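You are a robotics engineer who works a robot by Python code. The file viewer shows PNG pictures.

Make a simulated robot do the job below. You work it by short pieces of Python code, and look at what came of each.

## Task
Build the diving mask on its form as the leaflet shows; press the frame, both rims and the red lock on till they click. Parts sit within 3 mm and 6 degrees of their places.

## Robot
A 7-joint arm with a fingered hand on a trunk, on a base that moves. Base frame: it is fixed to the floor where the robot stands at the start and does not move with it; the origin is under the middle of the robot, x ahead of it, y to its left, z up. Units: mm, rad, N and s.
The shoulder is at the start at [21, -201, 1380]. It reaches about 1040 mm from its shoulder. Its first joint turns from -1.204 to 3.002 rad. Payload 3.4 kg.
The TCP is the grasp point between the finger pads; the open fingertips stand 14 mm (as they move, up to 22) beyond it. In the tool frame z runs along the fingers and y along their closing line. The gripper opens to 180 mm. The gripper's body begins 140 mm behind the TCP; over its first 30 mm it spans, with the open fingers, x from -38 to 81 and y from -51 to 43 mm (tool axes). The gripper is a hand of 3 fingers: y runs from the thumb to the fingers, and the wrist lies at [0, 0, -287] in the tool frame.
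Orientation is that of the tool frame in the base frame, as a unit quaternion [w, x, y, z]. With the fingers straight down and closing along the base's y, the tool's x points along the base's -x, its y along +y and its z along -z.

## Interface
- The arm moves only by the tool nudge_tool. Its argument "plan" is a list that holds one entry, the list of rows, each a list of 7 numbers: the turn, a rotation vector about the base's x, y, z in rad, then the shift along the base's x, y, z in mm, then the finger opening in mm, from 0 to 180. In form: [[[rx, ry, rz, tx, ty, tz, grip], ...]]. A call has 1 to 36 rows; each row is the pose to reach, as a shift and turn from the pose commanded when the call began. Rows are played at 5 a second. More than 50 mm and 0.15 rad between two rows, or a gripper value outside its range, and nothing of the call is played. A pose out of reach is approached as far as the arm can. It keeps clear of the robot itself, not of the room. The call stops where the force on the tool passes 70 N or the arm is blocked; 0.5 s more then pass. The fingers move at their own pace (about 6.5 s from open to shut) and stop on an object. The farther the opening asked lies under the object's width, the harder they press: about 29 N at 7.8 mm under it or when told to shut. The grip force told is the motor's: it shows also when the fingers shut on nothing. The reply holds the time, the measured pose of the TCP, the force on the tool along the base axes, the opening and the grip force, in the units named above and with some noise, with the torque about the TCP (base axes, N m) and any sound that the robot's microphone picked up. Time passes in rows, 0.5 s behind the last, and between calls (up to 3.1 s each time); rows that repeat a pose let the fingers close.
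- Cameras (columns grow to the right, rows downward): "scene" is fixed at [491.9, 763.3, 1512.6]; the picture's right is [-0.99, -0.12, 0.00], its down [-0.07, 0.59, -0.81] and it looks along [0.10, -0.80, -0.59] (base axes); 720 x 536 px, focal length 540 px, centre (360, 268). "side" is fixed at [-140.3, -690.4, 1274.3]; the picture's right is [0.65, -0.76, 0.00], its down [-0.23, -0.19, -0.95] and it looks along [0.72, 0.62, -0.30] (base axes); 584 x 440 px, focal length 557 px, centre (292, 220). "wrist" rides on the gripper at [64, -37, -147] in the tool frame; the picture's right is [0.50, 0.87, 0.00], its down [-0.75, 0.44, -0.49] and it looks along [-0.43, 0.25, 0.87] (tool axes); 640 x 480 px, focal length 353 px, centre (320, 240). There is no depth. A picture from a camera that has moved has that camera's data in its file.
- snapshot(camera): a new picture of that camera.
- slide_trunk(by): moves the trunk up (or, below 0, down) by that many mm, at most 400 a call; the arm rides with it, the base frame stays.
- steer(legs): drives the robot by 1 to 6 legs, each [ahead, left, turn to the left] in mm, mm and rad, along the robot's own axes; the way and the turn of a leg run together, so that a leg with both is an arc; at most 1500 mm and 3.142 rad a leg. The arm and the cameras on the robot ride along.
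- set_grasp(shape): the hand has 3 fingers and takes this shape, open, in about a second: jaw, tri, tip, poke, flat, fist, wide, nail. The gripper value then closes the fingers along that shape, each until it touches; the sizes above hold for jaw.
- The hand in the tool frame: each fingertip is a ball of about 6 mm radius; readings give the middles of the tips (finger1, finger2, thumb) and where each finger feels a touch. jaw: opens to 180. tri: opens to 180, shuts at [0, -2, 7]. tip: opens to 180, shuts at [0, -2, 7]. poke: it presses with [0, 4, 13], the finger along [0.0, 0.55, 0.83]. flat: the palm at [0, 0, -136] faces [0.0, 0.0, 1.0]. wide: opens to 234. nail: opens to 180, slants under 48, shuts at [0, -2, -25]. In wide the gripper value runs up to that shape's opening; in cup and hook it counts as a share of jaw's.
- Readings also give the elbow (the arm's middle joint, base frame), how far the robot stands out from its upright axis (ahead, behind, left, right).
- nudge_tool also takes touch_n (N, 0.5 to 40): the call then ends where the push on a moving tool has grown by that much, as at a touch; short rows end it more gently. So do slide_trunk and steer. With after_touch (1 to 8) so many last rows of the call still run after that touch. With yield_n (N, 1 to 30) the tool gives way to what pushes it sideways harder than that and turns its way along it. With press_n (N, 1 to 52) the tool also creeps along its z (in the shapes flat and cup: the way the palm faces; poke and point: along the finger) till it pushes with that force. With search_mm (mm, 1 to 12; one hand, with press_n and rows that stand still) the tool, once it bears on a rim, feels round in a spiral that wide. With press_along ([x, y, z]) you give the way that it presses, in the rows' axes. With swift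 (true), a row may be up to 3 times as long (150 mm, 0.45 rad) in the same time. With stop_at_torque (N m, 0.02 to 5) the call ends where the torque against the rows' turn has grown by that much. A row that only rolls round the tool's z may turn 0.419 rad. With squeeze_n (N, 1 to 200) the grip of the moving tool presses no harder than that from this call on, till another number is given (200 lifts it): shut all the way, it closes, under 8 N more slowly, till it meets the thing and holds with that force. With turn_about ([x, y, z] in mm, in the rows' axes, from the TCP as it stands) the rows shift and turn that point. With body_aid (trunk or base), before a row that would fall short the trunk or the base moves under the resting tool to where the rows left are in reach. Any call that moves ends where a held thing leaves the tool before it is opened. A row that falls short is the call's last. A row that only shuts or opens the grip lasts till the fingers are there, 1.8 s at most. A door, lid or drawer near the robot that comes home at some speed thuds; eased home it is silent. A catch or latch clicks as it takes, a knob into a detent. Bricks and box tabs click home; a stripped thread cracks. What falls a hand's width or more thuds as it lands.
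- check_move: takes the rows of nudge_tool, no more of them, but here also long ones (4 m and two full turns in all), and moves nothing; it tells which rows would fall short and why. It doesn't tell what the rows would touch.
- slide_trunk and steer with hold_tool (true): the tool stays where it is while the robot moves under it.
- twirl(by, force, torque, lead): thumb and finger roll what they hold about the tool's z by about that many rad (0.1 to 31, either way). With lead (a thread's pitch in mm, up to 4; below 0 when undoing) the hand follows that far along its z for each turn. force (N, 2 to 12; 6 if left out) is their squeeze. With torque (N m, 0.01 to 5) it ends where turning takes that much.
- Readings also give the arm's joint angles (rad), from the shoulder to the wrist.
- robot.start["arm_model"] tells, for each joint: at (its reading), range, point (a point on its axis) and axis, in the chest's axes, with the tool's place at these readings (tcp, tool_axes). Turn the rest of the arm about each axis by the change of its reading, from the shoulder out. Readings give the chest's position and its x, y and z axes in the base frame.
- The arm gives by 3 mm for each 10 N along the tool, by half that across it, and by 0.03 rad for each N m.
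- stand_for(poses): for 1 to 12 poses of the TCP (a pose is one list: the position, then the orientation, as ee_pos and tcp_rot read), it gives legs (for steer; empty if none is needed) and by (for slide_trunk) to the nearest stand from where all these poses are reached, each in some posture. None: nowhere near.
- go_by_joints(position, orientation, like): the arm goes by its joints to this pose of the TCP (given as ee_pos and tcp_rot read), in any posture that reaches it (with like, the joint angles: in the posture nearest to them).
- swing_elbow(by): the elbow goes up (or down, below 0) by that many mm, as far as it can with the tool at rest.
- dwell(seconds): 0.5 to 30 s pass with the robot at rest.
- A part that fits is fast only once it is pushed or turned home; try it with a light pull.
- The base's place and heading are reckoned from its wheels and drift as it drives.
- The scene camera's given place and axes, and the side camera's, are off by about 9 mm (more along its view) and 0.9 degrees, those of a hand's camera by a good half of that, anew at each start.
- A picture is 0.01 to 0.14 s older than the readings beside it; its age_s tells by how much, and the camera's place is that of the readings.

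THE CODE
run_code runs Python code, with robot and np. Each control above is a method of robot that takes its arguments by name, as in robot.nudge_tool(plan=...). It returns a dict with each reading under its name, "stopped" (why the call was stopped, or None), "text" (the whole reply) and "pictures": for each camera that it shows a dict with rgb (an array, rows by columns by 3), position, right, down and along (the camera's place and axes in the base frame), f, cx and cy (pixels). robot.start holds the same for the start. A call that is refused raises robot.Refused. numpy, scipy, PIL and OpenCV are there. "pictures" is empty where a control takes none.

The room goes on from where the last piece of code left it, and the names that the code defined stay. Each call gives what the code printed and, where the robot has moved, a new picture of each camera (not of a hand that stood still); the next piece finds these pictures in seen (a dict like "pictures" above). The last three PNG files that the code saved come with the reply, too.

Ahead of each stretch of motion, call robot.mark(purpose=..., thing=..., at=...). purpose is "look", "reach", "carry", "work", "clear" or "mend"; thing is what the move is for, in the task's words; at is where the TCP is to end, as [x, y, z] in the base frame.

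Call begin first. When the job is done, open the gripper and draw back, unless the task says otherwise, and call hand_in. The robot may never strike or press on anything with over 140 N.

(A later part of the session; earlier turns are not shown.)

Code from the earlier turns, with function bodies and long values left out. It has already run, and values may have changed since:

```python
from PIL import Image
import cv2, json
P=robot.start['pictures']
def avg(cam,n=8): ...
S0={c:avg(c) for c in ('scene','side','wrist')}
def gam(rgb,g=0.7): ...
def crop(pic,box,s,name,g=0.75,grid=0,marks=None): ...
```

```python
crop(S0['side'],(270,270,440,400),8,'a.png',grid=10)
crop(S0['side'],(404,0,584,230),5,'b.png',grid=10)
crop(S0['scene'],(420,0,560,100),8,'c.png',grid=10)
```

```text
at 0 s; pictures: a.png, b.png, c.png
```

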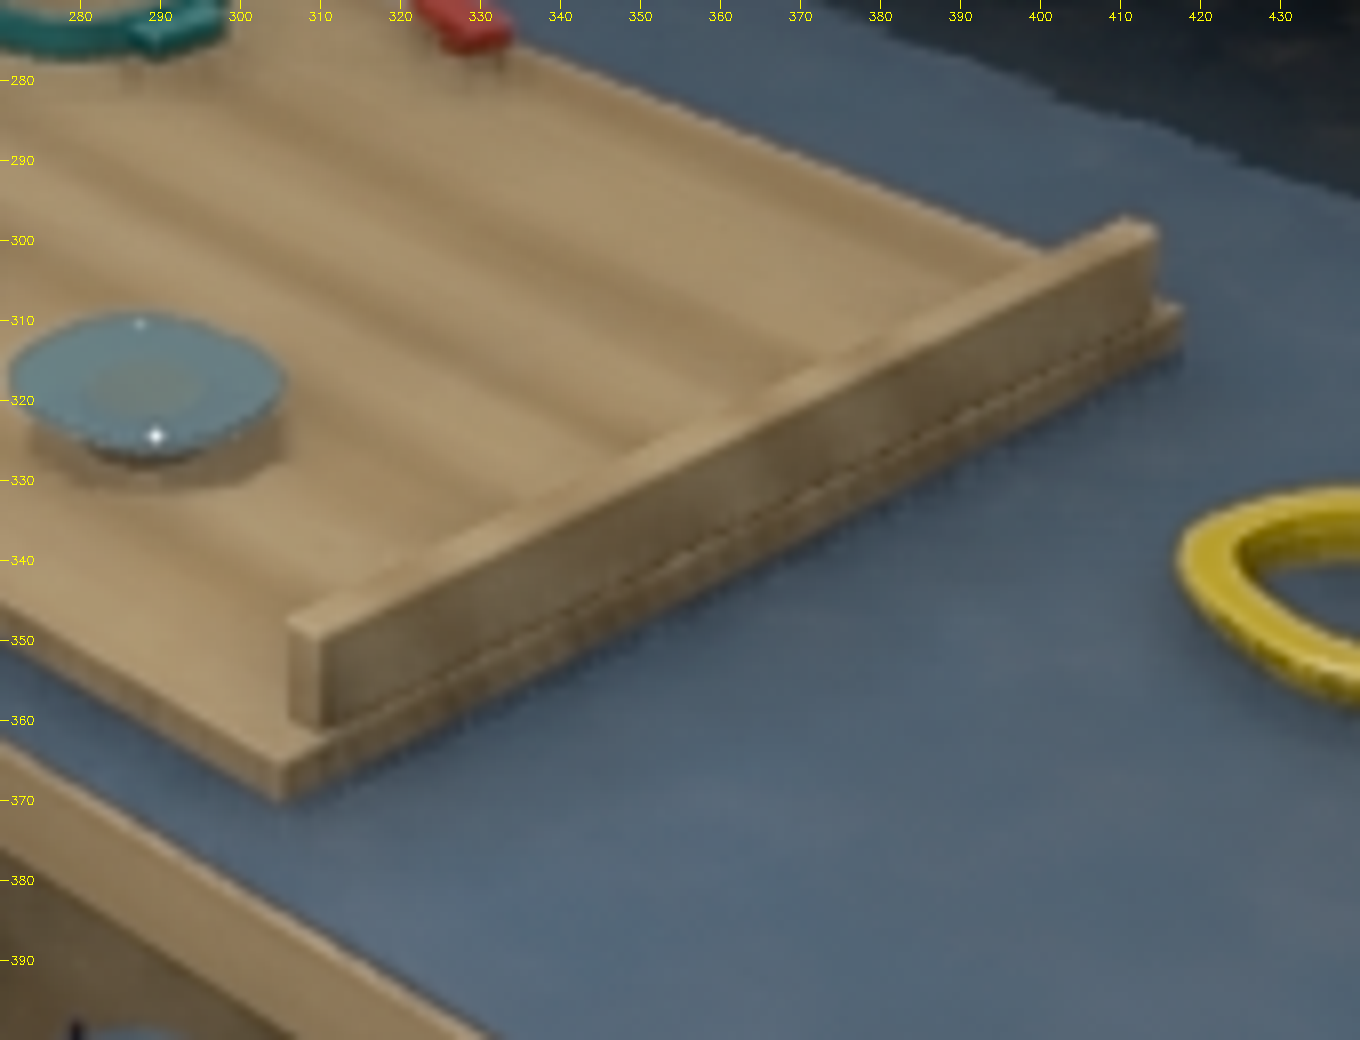

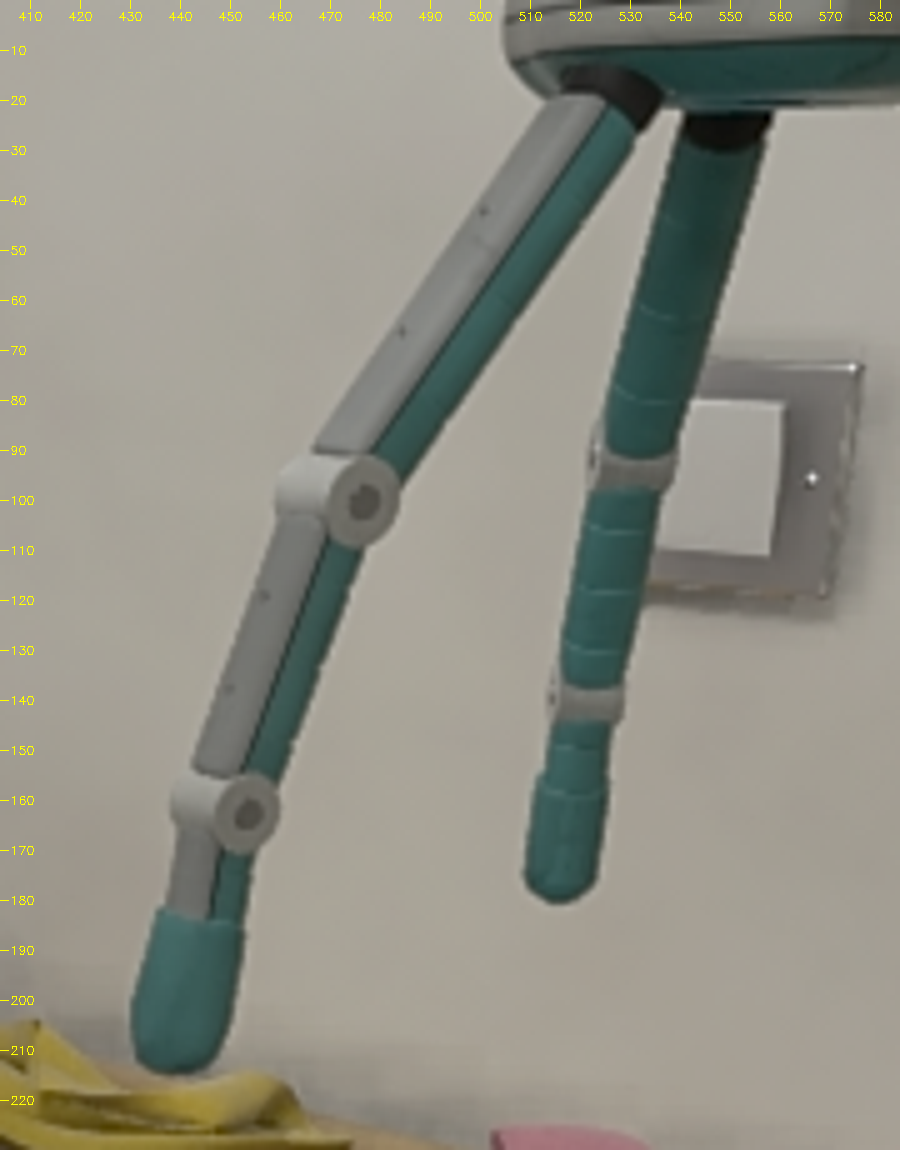

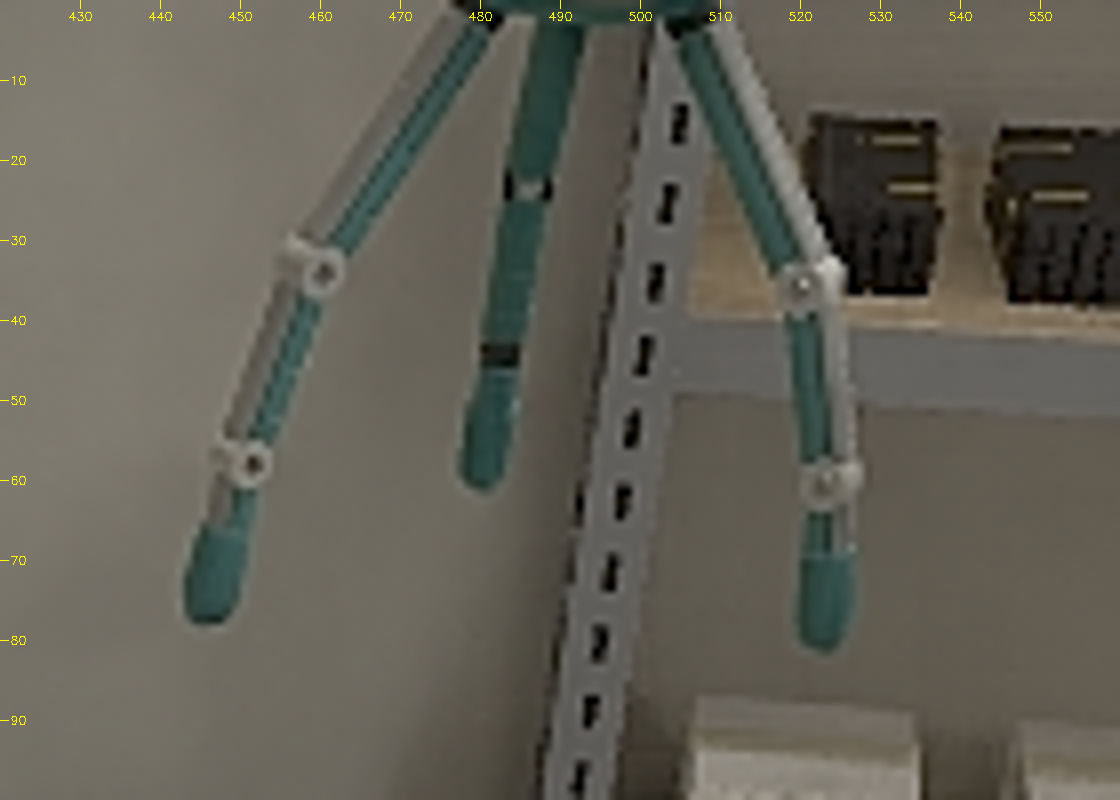

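```python
from scipy.spatial.transform import Rotation as Rot
from scipy.optimize import least_squares
np.set_printoptions(precision=2,suppress=True,linewidth=150)
def q2R(q): return Rot.from_quat([q[1],q[2],q[3],q[0]]).as_matrix()
def R2q(R):
    q=Rot.from_matrix(R).as_quat(); return [q[3],q[0],q[1],q[2]]
def camRP(p,d=None):
    R=np.array([p['right'],p['down'],p['along']],float).T
    u,_,vt=np.linalg.svd(R); R=u@vt
    c=np.array(p['position'],float)
    if d is not None:
        c=c+R@d[3:6]; R=R@Rot.from_rotvec(d[:3]).as_matrix()
    return R,c
def proj(p,X,d=None):
    R,c=camRP(p,d); Y=(np.atleast_2d(X)-c)@R
    return np.c_[p['cx']+p['f']*Y[:,0]/Y[:,2],p['cy']+p['f']*Y[:,1]/Y[:,2]]
def ray(p,uv,d=None):
    R,c=camRP(p,d); v=R@np.array([(uv[0]-p['cx'])/p['f'],(uv[1]-p['cy'])/p['f'],1]); return c,v/np.linalg.norm(v)
def onz(p,uv,z,d=None):
    c,v=ray(p,uv,d); return c+v*(z-c[2])/v[2]
def tri(rays):
    A=np.zeros((3,3));b=np.zeros(3)
    for c,v in rays:
        M=np.eye(3)-np.outer(v,v);A+=M;b+=M@c
    return np.linalg.solve(A,b)
V={'scene':('scene',S0['scene']),'side':('side',S0['side']),'w0':('wrist',S0['wrist'])}
OBS={
'rimA':{'scene':(363.6,225.1),'side':(441.8,343.0),'w0':(339.6,294.6)},
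'lens1':{'scene':(409.7,278.9),'side':(288.3,318.0),'w0':(486.4,302.8)},
'lens2':{'scene':(401.7,310.1),'side':(251.2,299.0)},
'lock':{'scene':(301,296.9),'side':(327.7,271.3),'w0':(442.8,387.6)},
'pA':{'scene':(351.2,334.4),'side':(255.8,275.3)},
'pB':{'scene':(421.5,346),'side':(201.2,293)},
'pC':{'scene':(404.6,432.9),'side':(151.7,265.5)},
'peg':{'scene':(344.1,366.5),'side':(223.3,256)},
'rail1':{'scene':(442.1,250.3),'side':(310,349.8),'w0':(468.6,252)},
'bc1':{'scene':(446,258.7),'side':(305.2,365.4),'w0':(468.4,239.6)},
'rail2':{'scene':(327.9,235),'side':(414.7,298.5),'w0':(361.6,349.6)},
'post1':{'scene':(380,353.3),'side':(212.7,265.2)},
'post2':{'scene':(371,386.2),'side':(192,255)},
'nose':{'scene':(290,430),'side':(200,231.5)},
'leafTR':{'scene':(164.5,197.7),'side':(362.5,138.2)},
'leafBR':{'scene':(265.8,328.5),'side':(313.5,263),'w0':(453.6,405.5)},
}
st=robot.start; Rt=q2R(st['tcp_rot']); tips=np.array(st['ee_pos'])+np.array(st['fingertips'])@Rt.T
print(tips)
for c in S0: print(c,proj(S0[c],tips))
KNOWN=[('scene',tips[0],(522.8,78.3)),('scene',tips[1],(446.2,74.9)),('scene',tips[2],(480.2,58.5)),('side',tips[0],(439.5,205.5)),('side',tips[1],(516,173.3))]
CI={'scene':0,'side':1,'wrist':2}
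def BA(extra=None):
    names=list(OBS)
    X0=np.array([tri([ray(V[v][1],uv) for v,uv in OBS[n].items()]) for n in names])
    def res(x):
        D=x[:18].reshape(3,6); X=x[18:].reshape(-1,3); r=[]
        for n,Xi in zip(names,X):
            for v,uv in OBS[n].items(): r+=list((proj(V[v][1],Xi,D[CI[V[v][0]]])[0]-uv)/0.5)
        for v,Xk,uv in KNOWN: r+=list((proj(V[v][1],Xk,D[CI[V[v][0]]])[0]-uv)/1.0)
        for i,k in enumerate((1,1,.55)):
            r+=list(D[i,:3]/(0.012*k))+list(D[i,3:]/(np.array([7,7,12])*k))
        if extra: r+=extra(dict(zip(names,X)))
        return np.array(r)
    s=least_squares(res,np.r_[np.zeros(18),X0.ravel()],x_scale='jac',loss='soft_l1')
    D=s.x[:18].reshape(3,6); print('cost',s.cost,len(s.fun)); print(np.c_[np.degrees(D[:,:3]),D[:,3:]])
    return {c:D[i] for c,i in CI.items()},dict(zip(names,s.x[18:].reshape(-1,3)))
ex=lambda X:[(X[a][2]-X[b][2])/0.3 for a,b in (('pA','pB'),('pB','pC'),('lens1','lens2'),('rail1','rail2'),('post1','post2'))]
DC,XP=BA(ex)
for n in XP: print(n,XP[n])
```

```text
[[ 276.5  -486.37 1150.8 ]
 [ 441.7  -486.23 1150.9 ]
 [ 359.69 -630.1  1150.9 ]]
scene [[527.75  74.03]
 [452.14  71.2 ]
 [485.5   54.89]]
side [[433.32 200.96]
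 [507.24 169.23]
 [651.52 211.36]]
wrist [[518.34 110.83]
 [320.02 355.44]
 [119.08 111.19]]
cost 6.570183101965436 111
[[ 0.16  0.53 -0.22  2.05 -3.23  1.81]
 [ 0.1  -0.78 -0.2   2.52 -2.81  4.43]
 [-0.32  0.15  0.09  3.1   1.62 -5.85]]
rimA [ 608.31 -345.25  828.5 ]
lens1 [ 488.81 -126.08  843.51]
lens2 [499.51 -26.68 843.49]
lock [698.69 -44.8  840.15]
pA [586.29  49.18 840.81]
pB [459.18  63.61 840.84]
pC [479.2  249.82 840.79]
peg [585.43 144.48 857.66]
rail1 [ 423.81 -227.72  851.79]
bc1 [ 412.97 -227.67  830.42]
rail2 [ 680.27 -254.61  851.81]
post1 [529.05 112.02 863.05]
post2 [536.59 185.97 863.09]
nose [642.74 286.27 867.21]
leafTR [ 899.23   19.46 1080.86]
leafBR [749.71  34.57 822.13]
at 0 s; pictures: none, as the robot has not moved
```

```python
def ortho(p,d,z,x0,x1,y0,y1,s,name=None,g=0.7,step=10,polys=()):
    # picture: up = +x, left = +y
    H=int((x1-x0)*s);W=int((y1-y0)*s)
    xs=x1-(np.arange(H)+.5)/s; ys=y1-(np.arange(W)+.5)/s
    X,Y=np.meshgrid(xs,ys,indexing='ij')
    uv=proj(p,np.c_[X.ravel(),Y.ravel(),np.full(X.size,z)],d)-0.5
    a=cv2.remap(gam(p['rgb'],g),uv[:,0].reshape(H,W).astype(np.float32),uv[:,1].reshape(H,W).astype(np.float32),cv2.INTER_CUBIC)
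    for x in range(int(np.ceil(x0/step))*step,int(x1),step):
        r=int((x1-x)*s); cv2.line(a,(0,r),(8,r),(255,255,0),1); cv2.putText(a,str(x),(10,r+4),0,0.4,(255,255,0),1)
    for y in range(int(np.ceil(y0/step))*step,int(y1),step):
        c=int((y1-y)*s); cv2.line(a,(c,0),(c,8),(255,255,0),1); cv2.putText(a,str(y),(c-12,20),0,0.4,(255,255,0),1)
    for pl in polys:
        for q in np.atleast_2d(pl): cv2.circle(a,(int(round((y1-q[1])*s-.5)),int(round((x1-q[0])*s-.5))),1,(255,0,255),-1)
    if name: Image.fromarray(a).save(name)
    return a
sc,sd=S0['scene'],S0['side']
ortho(sc,DC['scene'],840,430,750,-180,180,3.5,'a.png',step=20)
ortho(sc,DC['scene'],860,480,760,50,380,4,'b.png',step=20,g=.5)
T=lambda a,b,c=None: tri([ray(V[v][1],uv,DC[V[v][0]]) for v,uv in zip(('scene','side','w0'),(a,b,c)) if uv is not None])
print('shelf corner y-',T((322.5,166.5),(566.5,298.3),(227,338.5)))
print('shelf corner y+',T((248,286),(328,225.5),(450,445)))
print('rimB',onz(sd,(484.3,300.8),828.5,DC['side']))
print('leg foot',onz(sd,(577.5,332.8),820.5,DC['side']))
print('shelf under',onz(sd,(566,305.5),900,DC['side']))
ortho(sd,DC['side'],828.5,540,860,-480,-220,4,'c.png',step=20)
```

```text
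shelf corner y- [ 728.65 -486.7   905.09]
shelf corner y+ [777.96  15.88 903.88]
rimB [ 801.21 -331.42  828.5 ]
leg foot [ 802.46 -492.5   820.5 ]
shelf under [ 718.07 -488.45  900.  ]
at 0 s; pictures: a.png, b.png, c.png
```

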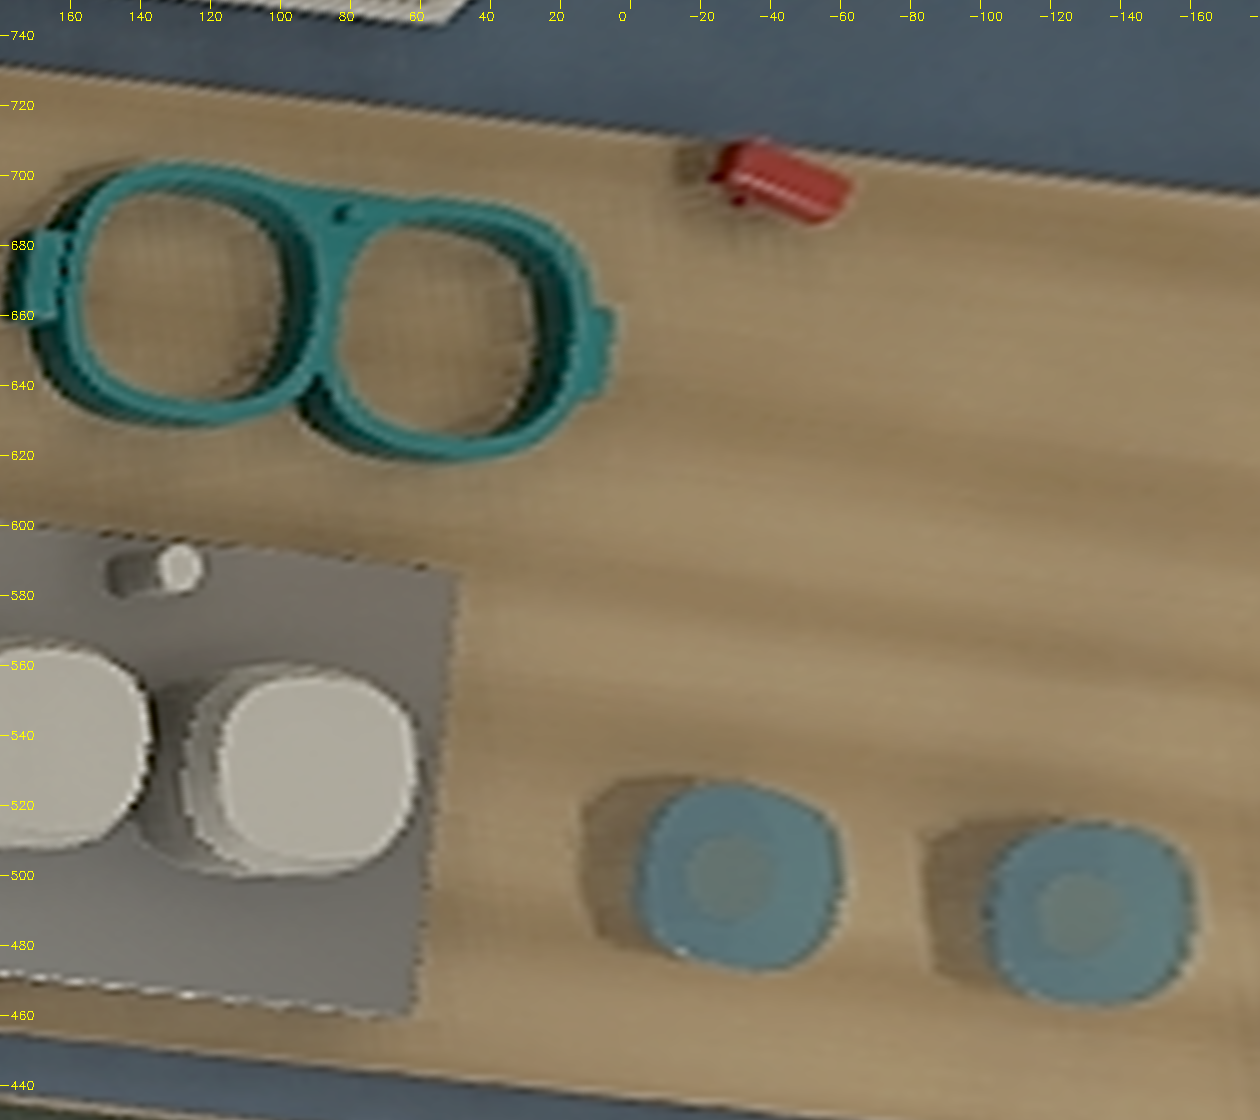

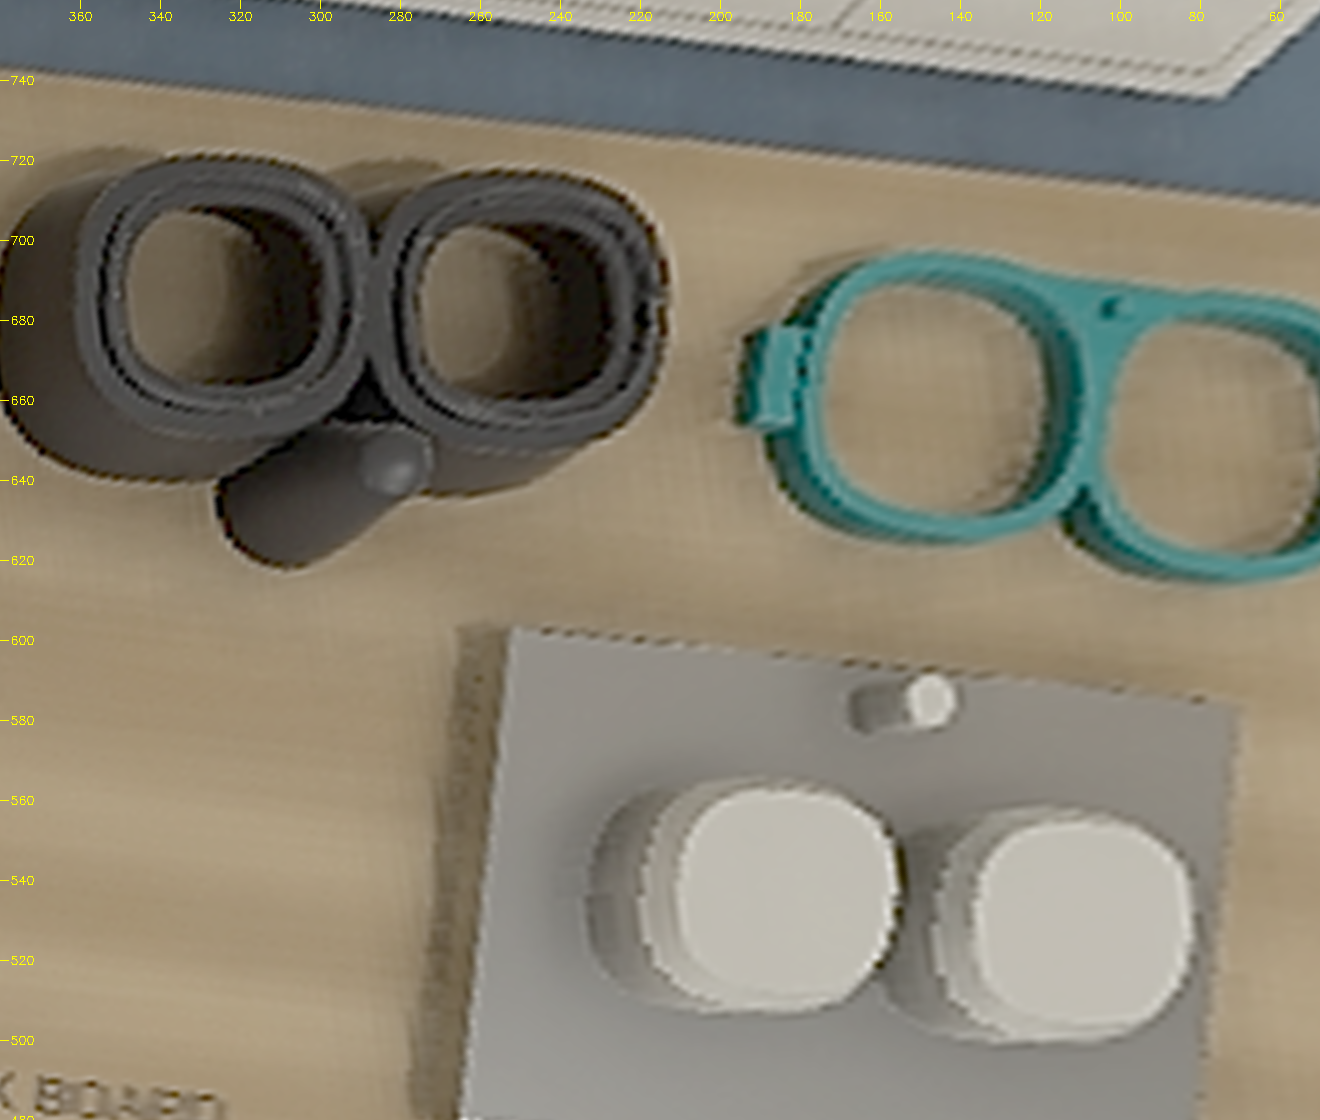

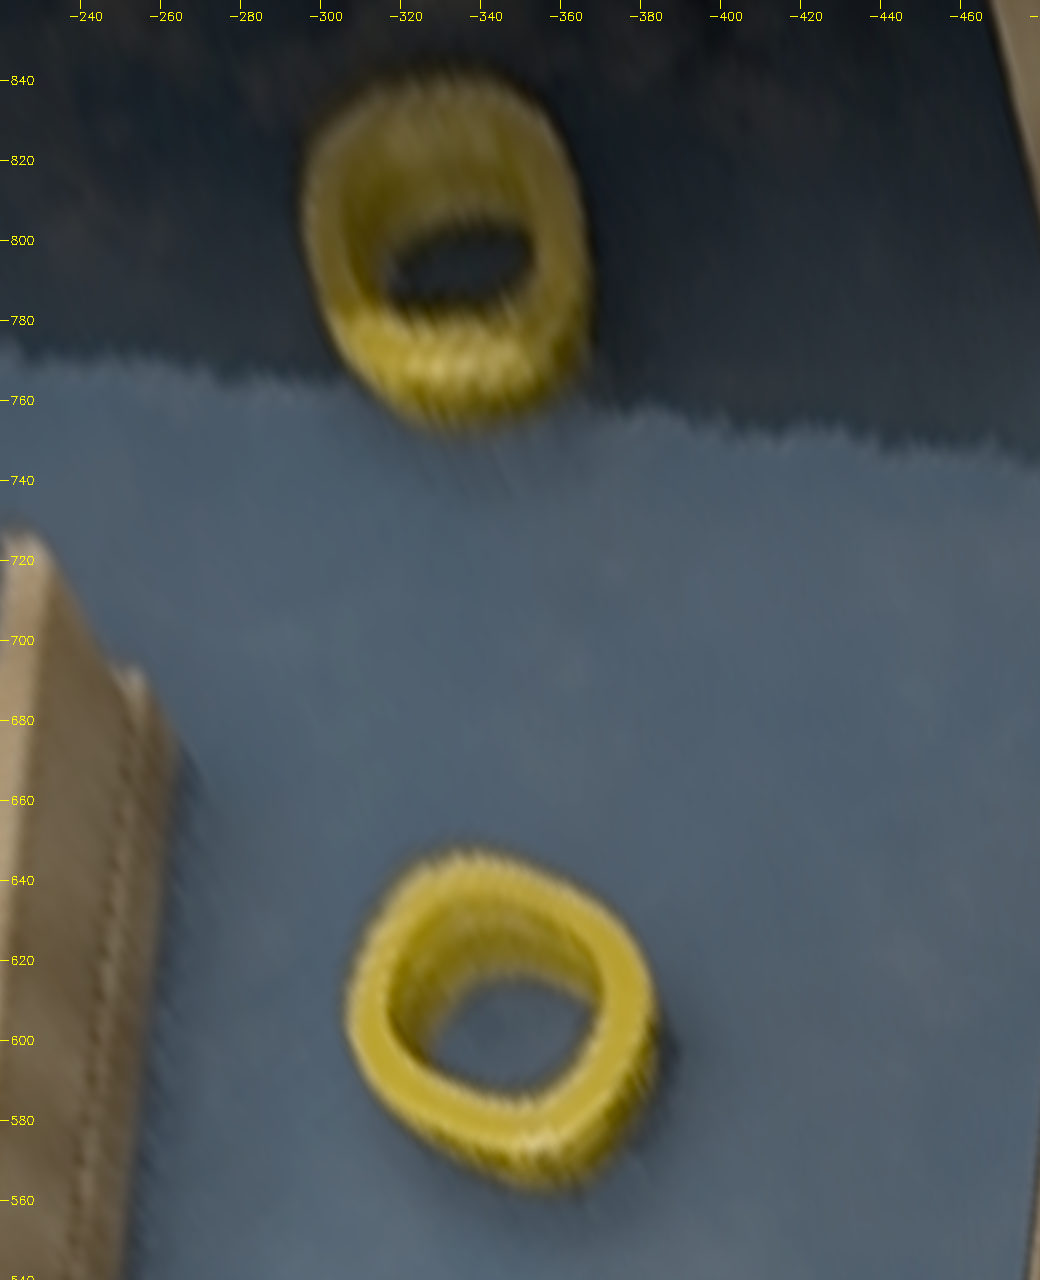

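```python
def Ryaw(deg): return Rot.from_euler('z',deg,degrees=True).as_matrix()@np.diag([-1.,1,-1])
print('wheel',onz(sc,(474,490),40,DC['scene']),onz(sc,(485,512),20,DC['scene']),onz(S0['wrist'],(420,85),40,DC['wrist']))
print('table edge',onz(sc,(462.5,214),820,DC['scene']),onz(sc,(414,530),820,DC['scene']))
poses=[[665,287,850]+R2q(Ryaw(86)),[665,287,960]+R2q(Ryaw(86)),[513,151,860]+R2q(Ryaw(84)),[489,-126,845]+R2q(Ryaw(84)),[608,-345,830]+R2q(Ryaw(60)),[699,-45,845]+R2q(Ryaw(70)),[670,-335,830]+R2q(Ryaw(0))]
print(robot.stand_for(poses=poses)['text'])
p0=np.array(st['ee_pos']);R0=q2R(st['tcp_rot'])
for sh in ([50,200,0],):
  for ps in poses:
    rv=Rot.from_matrix(q2R(ps[3:])@R0.T).as_rotvec()
    r=robot.check_move(plan=[[list(rv)+list(np.array(ps[:3])-sh-p0)+[180]]]); print(sh,ps[:3],r['text'])
print(r.keys())
```

```text
wheel [ 250.49 -179.37   40.  ] [ 218.93 -125.91   20.  ] [ 240.   -209.24   40.  ]
table edge [ 368.82 -445.96  820.  ] [458.31 384.96 820.  ]
legs: [[150.0, 150.0, 0.0]]
by: -100.0
[50, 200, 0] [665, 287, 850] every row is in reach
fingertips at the last pose, as now bent (base frame): [[561.0, 9.0, 845.0], [572.0, 174.0, 846.0], [710.0, 81.0, 846.0]]
[50, 200, 0] [665, 287, 960] every row is in reach
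fingertips at the last pose, as now bent (base frame): [[561.0, 9.0, 955.0], [572.0, 174.0, 956.0], [710.0, 81.0, 956.0]]
[50, 200, 0] [513, 151, 860] every row is in reach
fingertips at the last pose, as now bent (base frame): [[406.0, -125.0, 855.0], [423.0, 40.0, 856.0], [558.0, -58.0, 856.0]]
[50, 200, 0] [489, -126, 845] every row is in reach
fingertips at the last pose, as now bent (base frame): [[382.0, -402.0, 840.0], [399.0, -237.0, 841.0], [534.0, -335.0, 841.0]]
[50, 200, 0] [608, -345, 830] every row is in reach
fingertips at the last pose, as now bent (base frame): [[474.0, -592.0, 825.0], [557.0, -448.0, 826.0], [640.0, -592.0, 826.0]]
[50, 200, 0] [699, -45, 845] every row is in reach
fingertips at the last pose, as now bent (base frame): [[575.0, -305.0, 840.0], [632.0, -149.0, 841.0], [738.0, -277.0, 841.0]]
[50, 200, 0] [670, -335, 830] every row is in reach
fingertips at the last pose, as now bent (base frame): [[536.0, -486.0, 825.0], [702.0, -486.0, 826.0], [619.0, -630.0, 826.0]]
dict_keys(['stopped', 'text', 'every row is in reach', 'fingertips at the last pose, as now bent (base frame)', 'pictures'])
at 0 s; pictures: scene, wrist, side
```

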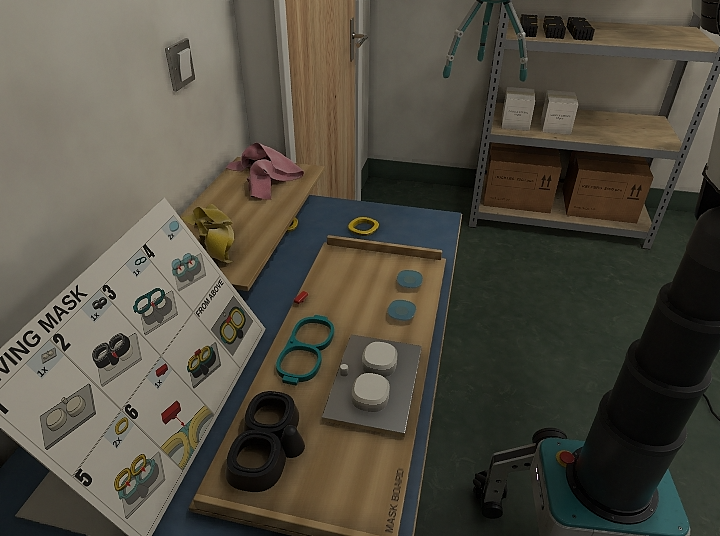

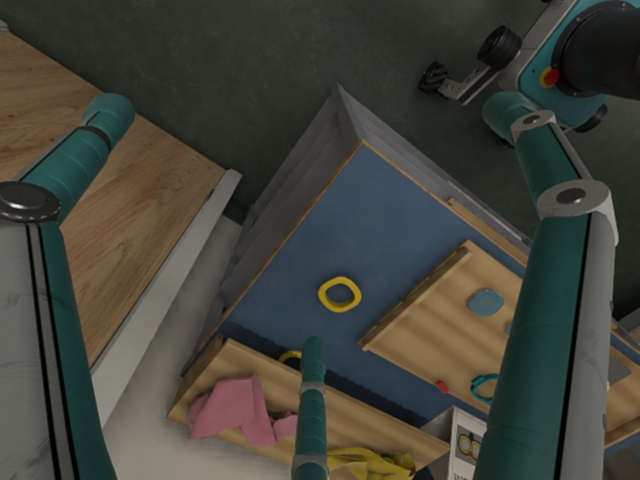

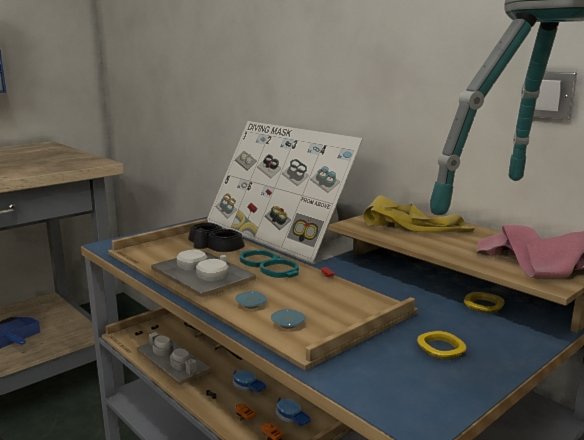

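```python
from scipy.spatial.transform import Slerp
LAST=dict(robot.start); GRIP=180.
def rep(r,full=False):
    global LAST
    if 'ee_pos' in r: LAST=r
    if full: print(r['text']); return r
    skip=('trunk travel','stands out','chest','elbow','shape','robot x')
    print(' | '.join(l for l in r['text'].split('\n') if not l.startswith(skip))); return r
def pose(): return np.array(LAST['ee_pos'],float),q2R(LAST['tcp_rot'])
def tipsW(r=None):
    r=r or LAST; return np.array(r['ee_pos'])+np.array(r['fingertips'])@q2R(r['tcp_rot']).T
def mkrows(pts,R=None,grip=None,v=42,rad=40,w=0.13,rspan=(0,1),gspan=(0,1),hold=0,acc=14,start=None):
    p0,R0=start or pose(); P_=[p0]+[np.array(p,float) for p in pts]
    path=[P_[0]]
    for i in range(1,len(P_)-1):
        a,b,c=P_[i-1],P_[i],P_[i+1]; la,lc=np.linalg.norm(a-b),np.linalg.norm(c-b)
        ra=min(rad,la*.5); rc=min(rad,lc*.5); A=b+(a-b)/la*ra; C=b+(c-b)/lc*rc
        path+=[(1-t)**2*A+2*t*(1-t)*b+t*t*C for t in np.linspace(0,1,15)]
    path=np.array(path+[P_[-1]]); s=np.r_[0,np.cumsum(np.linalg.norm(np.diff(path,axis=0),axis=1)+1e-9)]; L=s[-1]
    rv=np.zeros(3) if R is None else Rot.from_matrix(R@R0.T).as_rotvec()
    g1=GRIP if grip is None else grip
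    for n in range(1,37-hold):
        k=np.arange(n)+.5; ramp=max(1,min(v/acc,n/2)); sp=np.minimum(1,np.minimum(k,n-k)/ramp); u=np.cumsum(sp)/sp.sum()
        X=np.array([np.interp(u*L,s,path[:,j]) for j in range(3)]).T-p0
        ur=np.clip((u-rspan[0])/(rspan[1]-rspan[0]),0,1); ug=np.clip((u-gspan[0])/(gspan[1]-gspan[0]),0,1)
        if np.diff(np.r_[0,u]).max()*L<=v and np.diff(np.r_[0,ur]).max()*np.linalg.norm(rv)<=w: break
    rows=np.c_[ur[:,None]*rv,X,GRIP+(g1-GRIP)*ug].tolist()
    return rows+[rows[-1]]*hold
def go(pts,R=None,grip=None,v=42,rad=40,w=0.13,rspan=(0,1),gspan=(0,1),hold=0,acc=14,**kw):
    global GRIP
    rows=mkrows(pts,R,grip,v,rad,w,rspan,gspan,hold,acc)
    r=robot.nudge_tool(plan=[rows],**kw)
    if grip is not None: GRIP=float(grip)
    print('rows',len(rows),'stopped',r['stopped']); return rep(r)
def rows_(rows,**kw):
    global GRIP
    r=robot.nudge_tool(plan=[[list(map(float,x)) for x in rows]],**kw); GRIP=float(rows[-1][6]); print('stopped',r['stopped']); return rep(r)
SH={}
def shots(name,n=6):
    SH[name]={c:avg(c,n) for c in ('scene','side','wrist')}; SH[name]['r']={k:v for k,v in LAST.items() if k!='pictures'}; return SH[name]
SH['0']=dict(S0); SH['0']['r']=dict(robot.start)
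robot.mark(purpose='reach',thing='mask skirt',at=[409,-334,1157])
r=rep(robot.steer(legs=[[50,200,0]]),True)
s=shots('1')
print({a:b for a,b in s['wrist'].items() if a!='rgb'}); print({a:b for a,b in s['scene'].items() if a!='rgb'})
```

```text
clock: 1.5
ee_pos: [415.1, -321.1, 1160.8]
tcp_rot: [-0.002, -0.003, 1.0, -0.002]
wrist_force: [0.6, 0.4, -0.4]
wrist_torque: [0.01, 0.02, -0.01]
finger_gap: 179.8
gripper_force: 0.0
shape: jaw
fingertips: [[82.5, 48.2, 6.5], [-82.7, 48.0, 6.4], [-0.4, -95.7, 6.4]]
joint angles: [1.253, 1.724, -1.093, 2.119, 1.696, -1.684, -1.157]
elbow: [49.2, -379.9, 1405.4]
trunk travel left (down, up): [-485.0, 57.0]
robot x, y, heading: [47.9, 202.4, 0.009]
stands out: [453.0, 281.0, 267.0, 651.0]
chest position: [53.3, 211.5, 1379.4]
chest axes: [[1.0, 0.0063, -0.0039], [-0.0063, 1.0, -0.0043], [0.0038, 0.0044, 1.0]]
{'position': array([ 352. , -357.9, 1307.6]), 'right': array([-0.51,  0.86, -0.  ]), 'down': array([0.75, 0.44, 0.49]), 'along': array([ 0.42,  0.24, -0.87]), 'f': 352.7, 'cx': 320.0, 'cy': 240.0, 'age_s': 0.024, 'clock': None}
{'position': array([ 491.9,  763.3, 1512.6]), 'right': array([-0.99, -0.12,  0.  ]), 'down': array([-0.07,  0.59, -0.81]), 'along': array([ 0.1 , -0.8 , -0.59]), 'f': 540.2, 'cx': 360.0, 'cy': 268.0, 'age_s': 0.102, 'clock': None}
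at 1 s; pictures: scene, wrist, side
```

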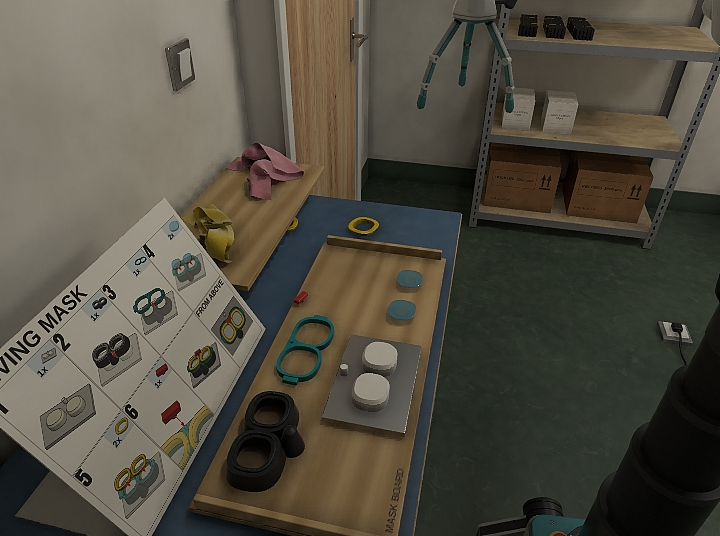

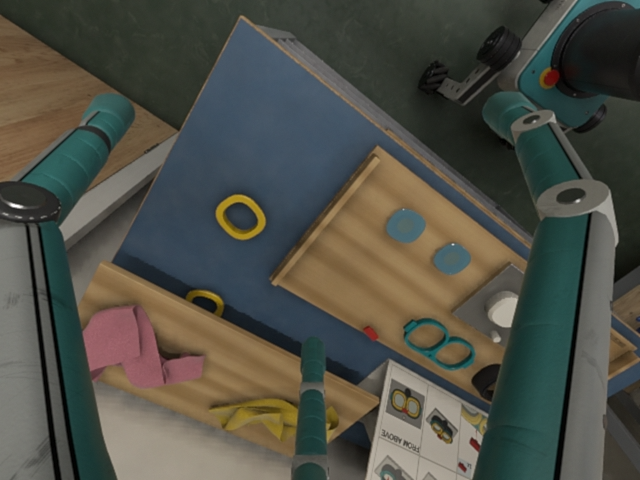

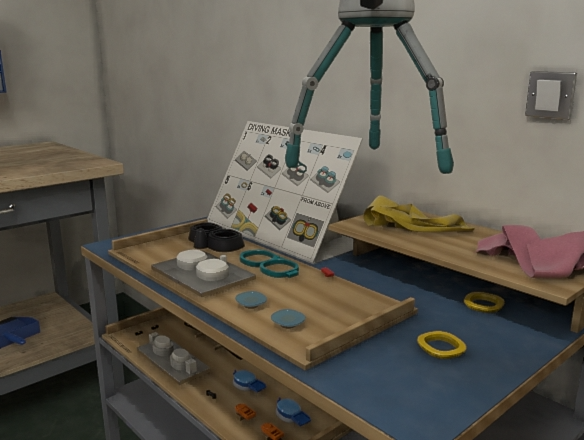

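```python
s=shots('1')
print(s['wrist']['position'],s['wrist']['along'].tolist(),s['wrist']['right'].tolist())
robot.mark(purpose='reach',thing='mask skirt',at=[664,289,925])
r=go([[548,85,965]],Ryaw(52),grip=135)
print(r['text'])
```

```text
[ 352.  -357.9 1307.6] [0.4207, 0.245, -0.8735] [-0.5055, 0.8628, -0.0014]
rows 15 stopped None
clock: 5.7 | ee_pos: [545.4, 78.6, 963.0] | tcp_rot: [0.001, -0.438, 0.899, 0.001] | wrist_force: [0.2, -0.8, 0.3] | wrist_torque: [-0.02, -0.05, 0.0] | finger_gap: 136.0 | gripper_force: 0.0 | fingertips: [[64.2, 37.9, 7.6], [-63.5, 36.9, 6.9], [-0.4, -74.2, 8.6]] | joint angles: [1.105, 0.74, -1.372, 2.061, 1.21, -1.621, -1.196] | joints allow a turn about the tool's z of: [4.363, -1.745]
clock: 5.7
ee_pos: [545.4, 78.6, 963.0]
tcp_rot: [0.001, -0.438, 0.899, 0.001]
wrist_force: [0.2, -0.8, 0.3]
wrist_torque: [-0.02, -0.05, 0.0]
finger_gap: 136.0
gripper_force: 0.0
shape: jaw
fingertips: [[64.2, 37.9, 7.6], [-63.5, 36.9, 6.9], [-0.4, -74.2, 8.6]]
joint angles: [1.105, 0.74, -1.372, 2.061, 1.21, -1.621, -1.196]
elbow: [348.3, -230.3, 1246.8]
joints allow a turn about the tool's z of: [4.363, -1.745]
trunk travel left (down, up): [-485.0, 57.0]
robot x, y, heading: [47.9, 202.2, 0.009]
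stands out: [570.0, 283.0, 267.0, 516.0]
chest position: [55.4, 200.0, 1378.6]
chest axes: [[1.0, 0.0064, -0.0046], [-0.0064, 1.0, 0.0039], [0.0046, -0.0039, 1.0]]
at 6 s; pictures: scene, wrist, side
```

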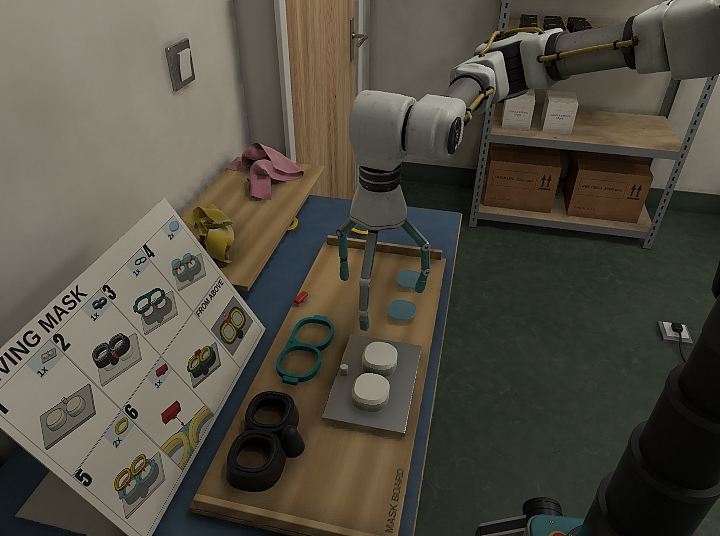

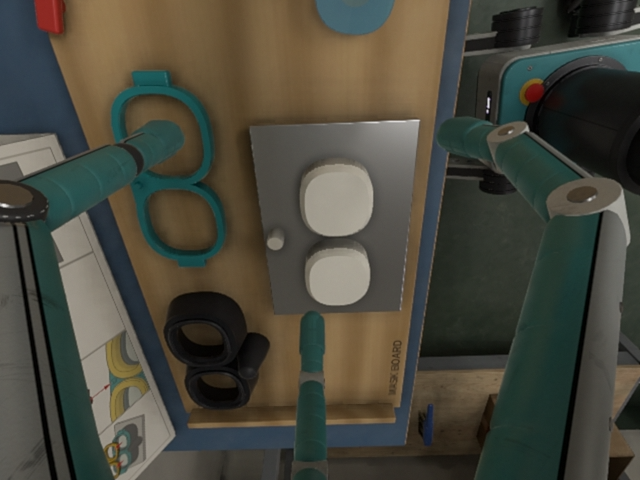

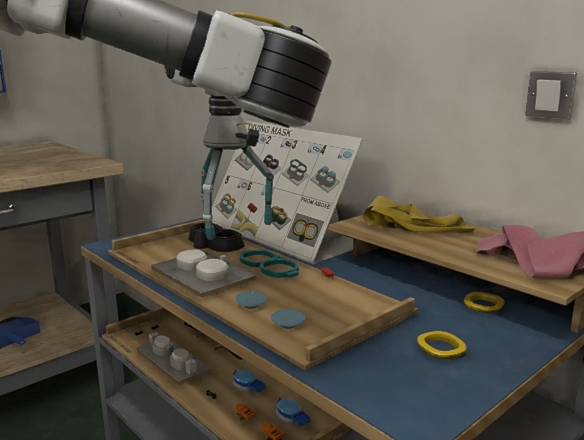

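```python
s=shots('2'); print(s['wrist']['position'],r['pictures']['wrist']['position'] if r['pictures'] else None)
crop(s['wrist'],(230,100,440,330),6,'a.png',grid=10)
crop(s['wrist'],(100,50,290,420),4,'b.png',grid=10,g=.5)
crop(SH['1']['wrist'],(170,130,540,400),4,'c.png',grid=10)
```

```text
[ 535.3    6.5 1110.7] None
at 6 s; pictures: a.png, b.png, c.png
```

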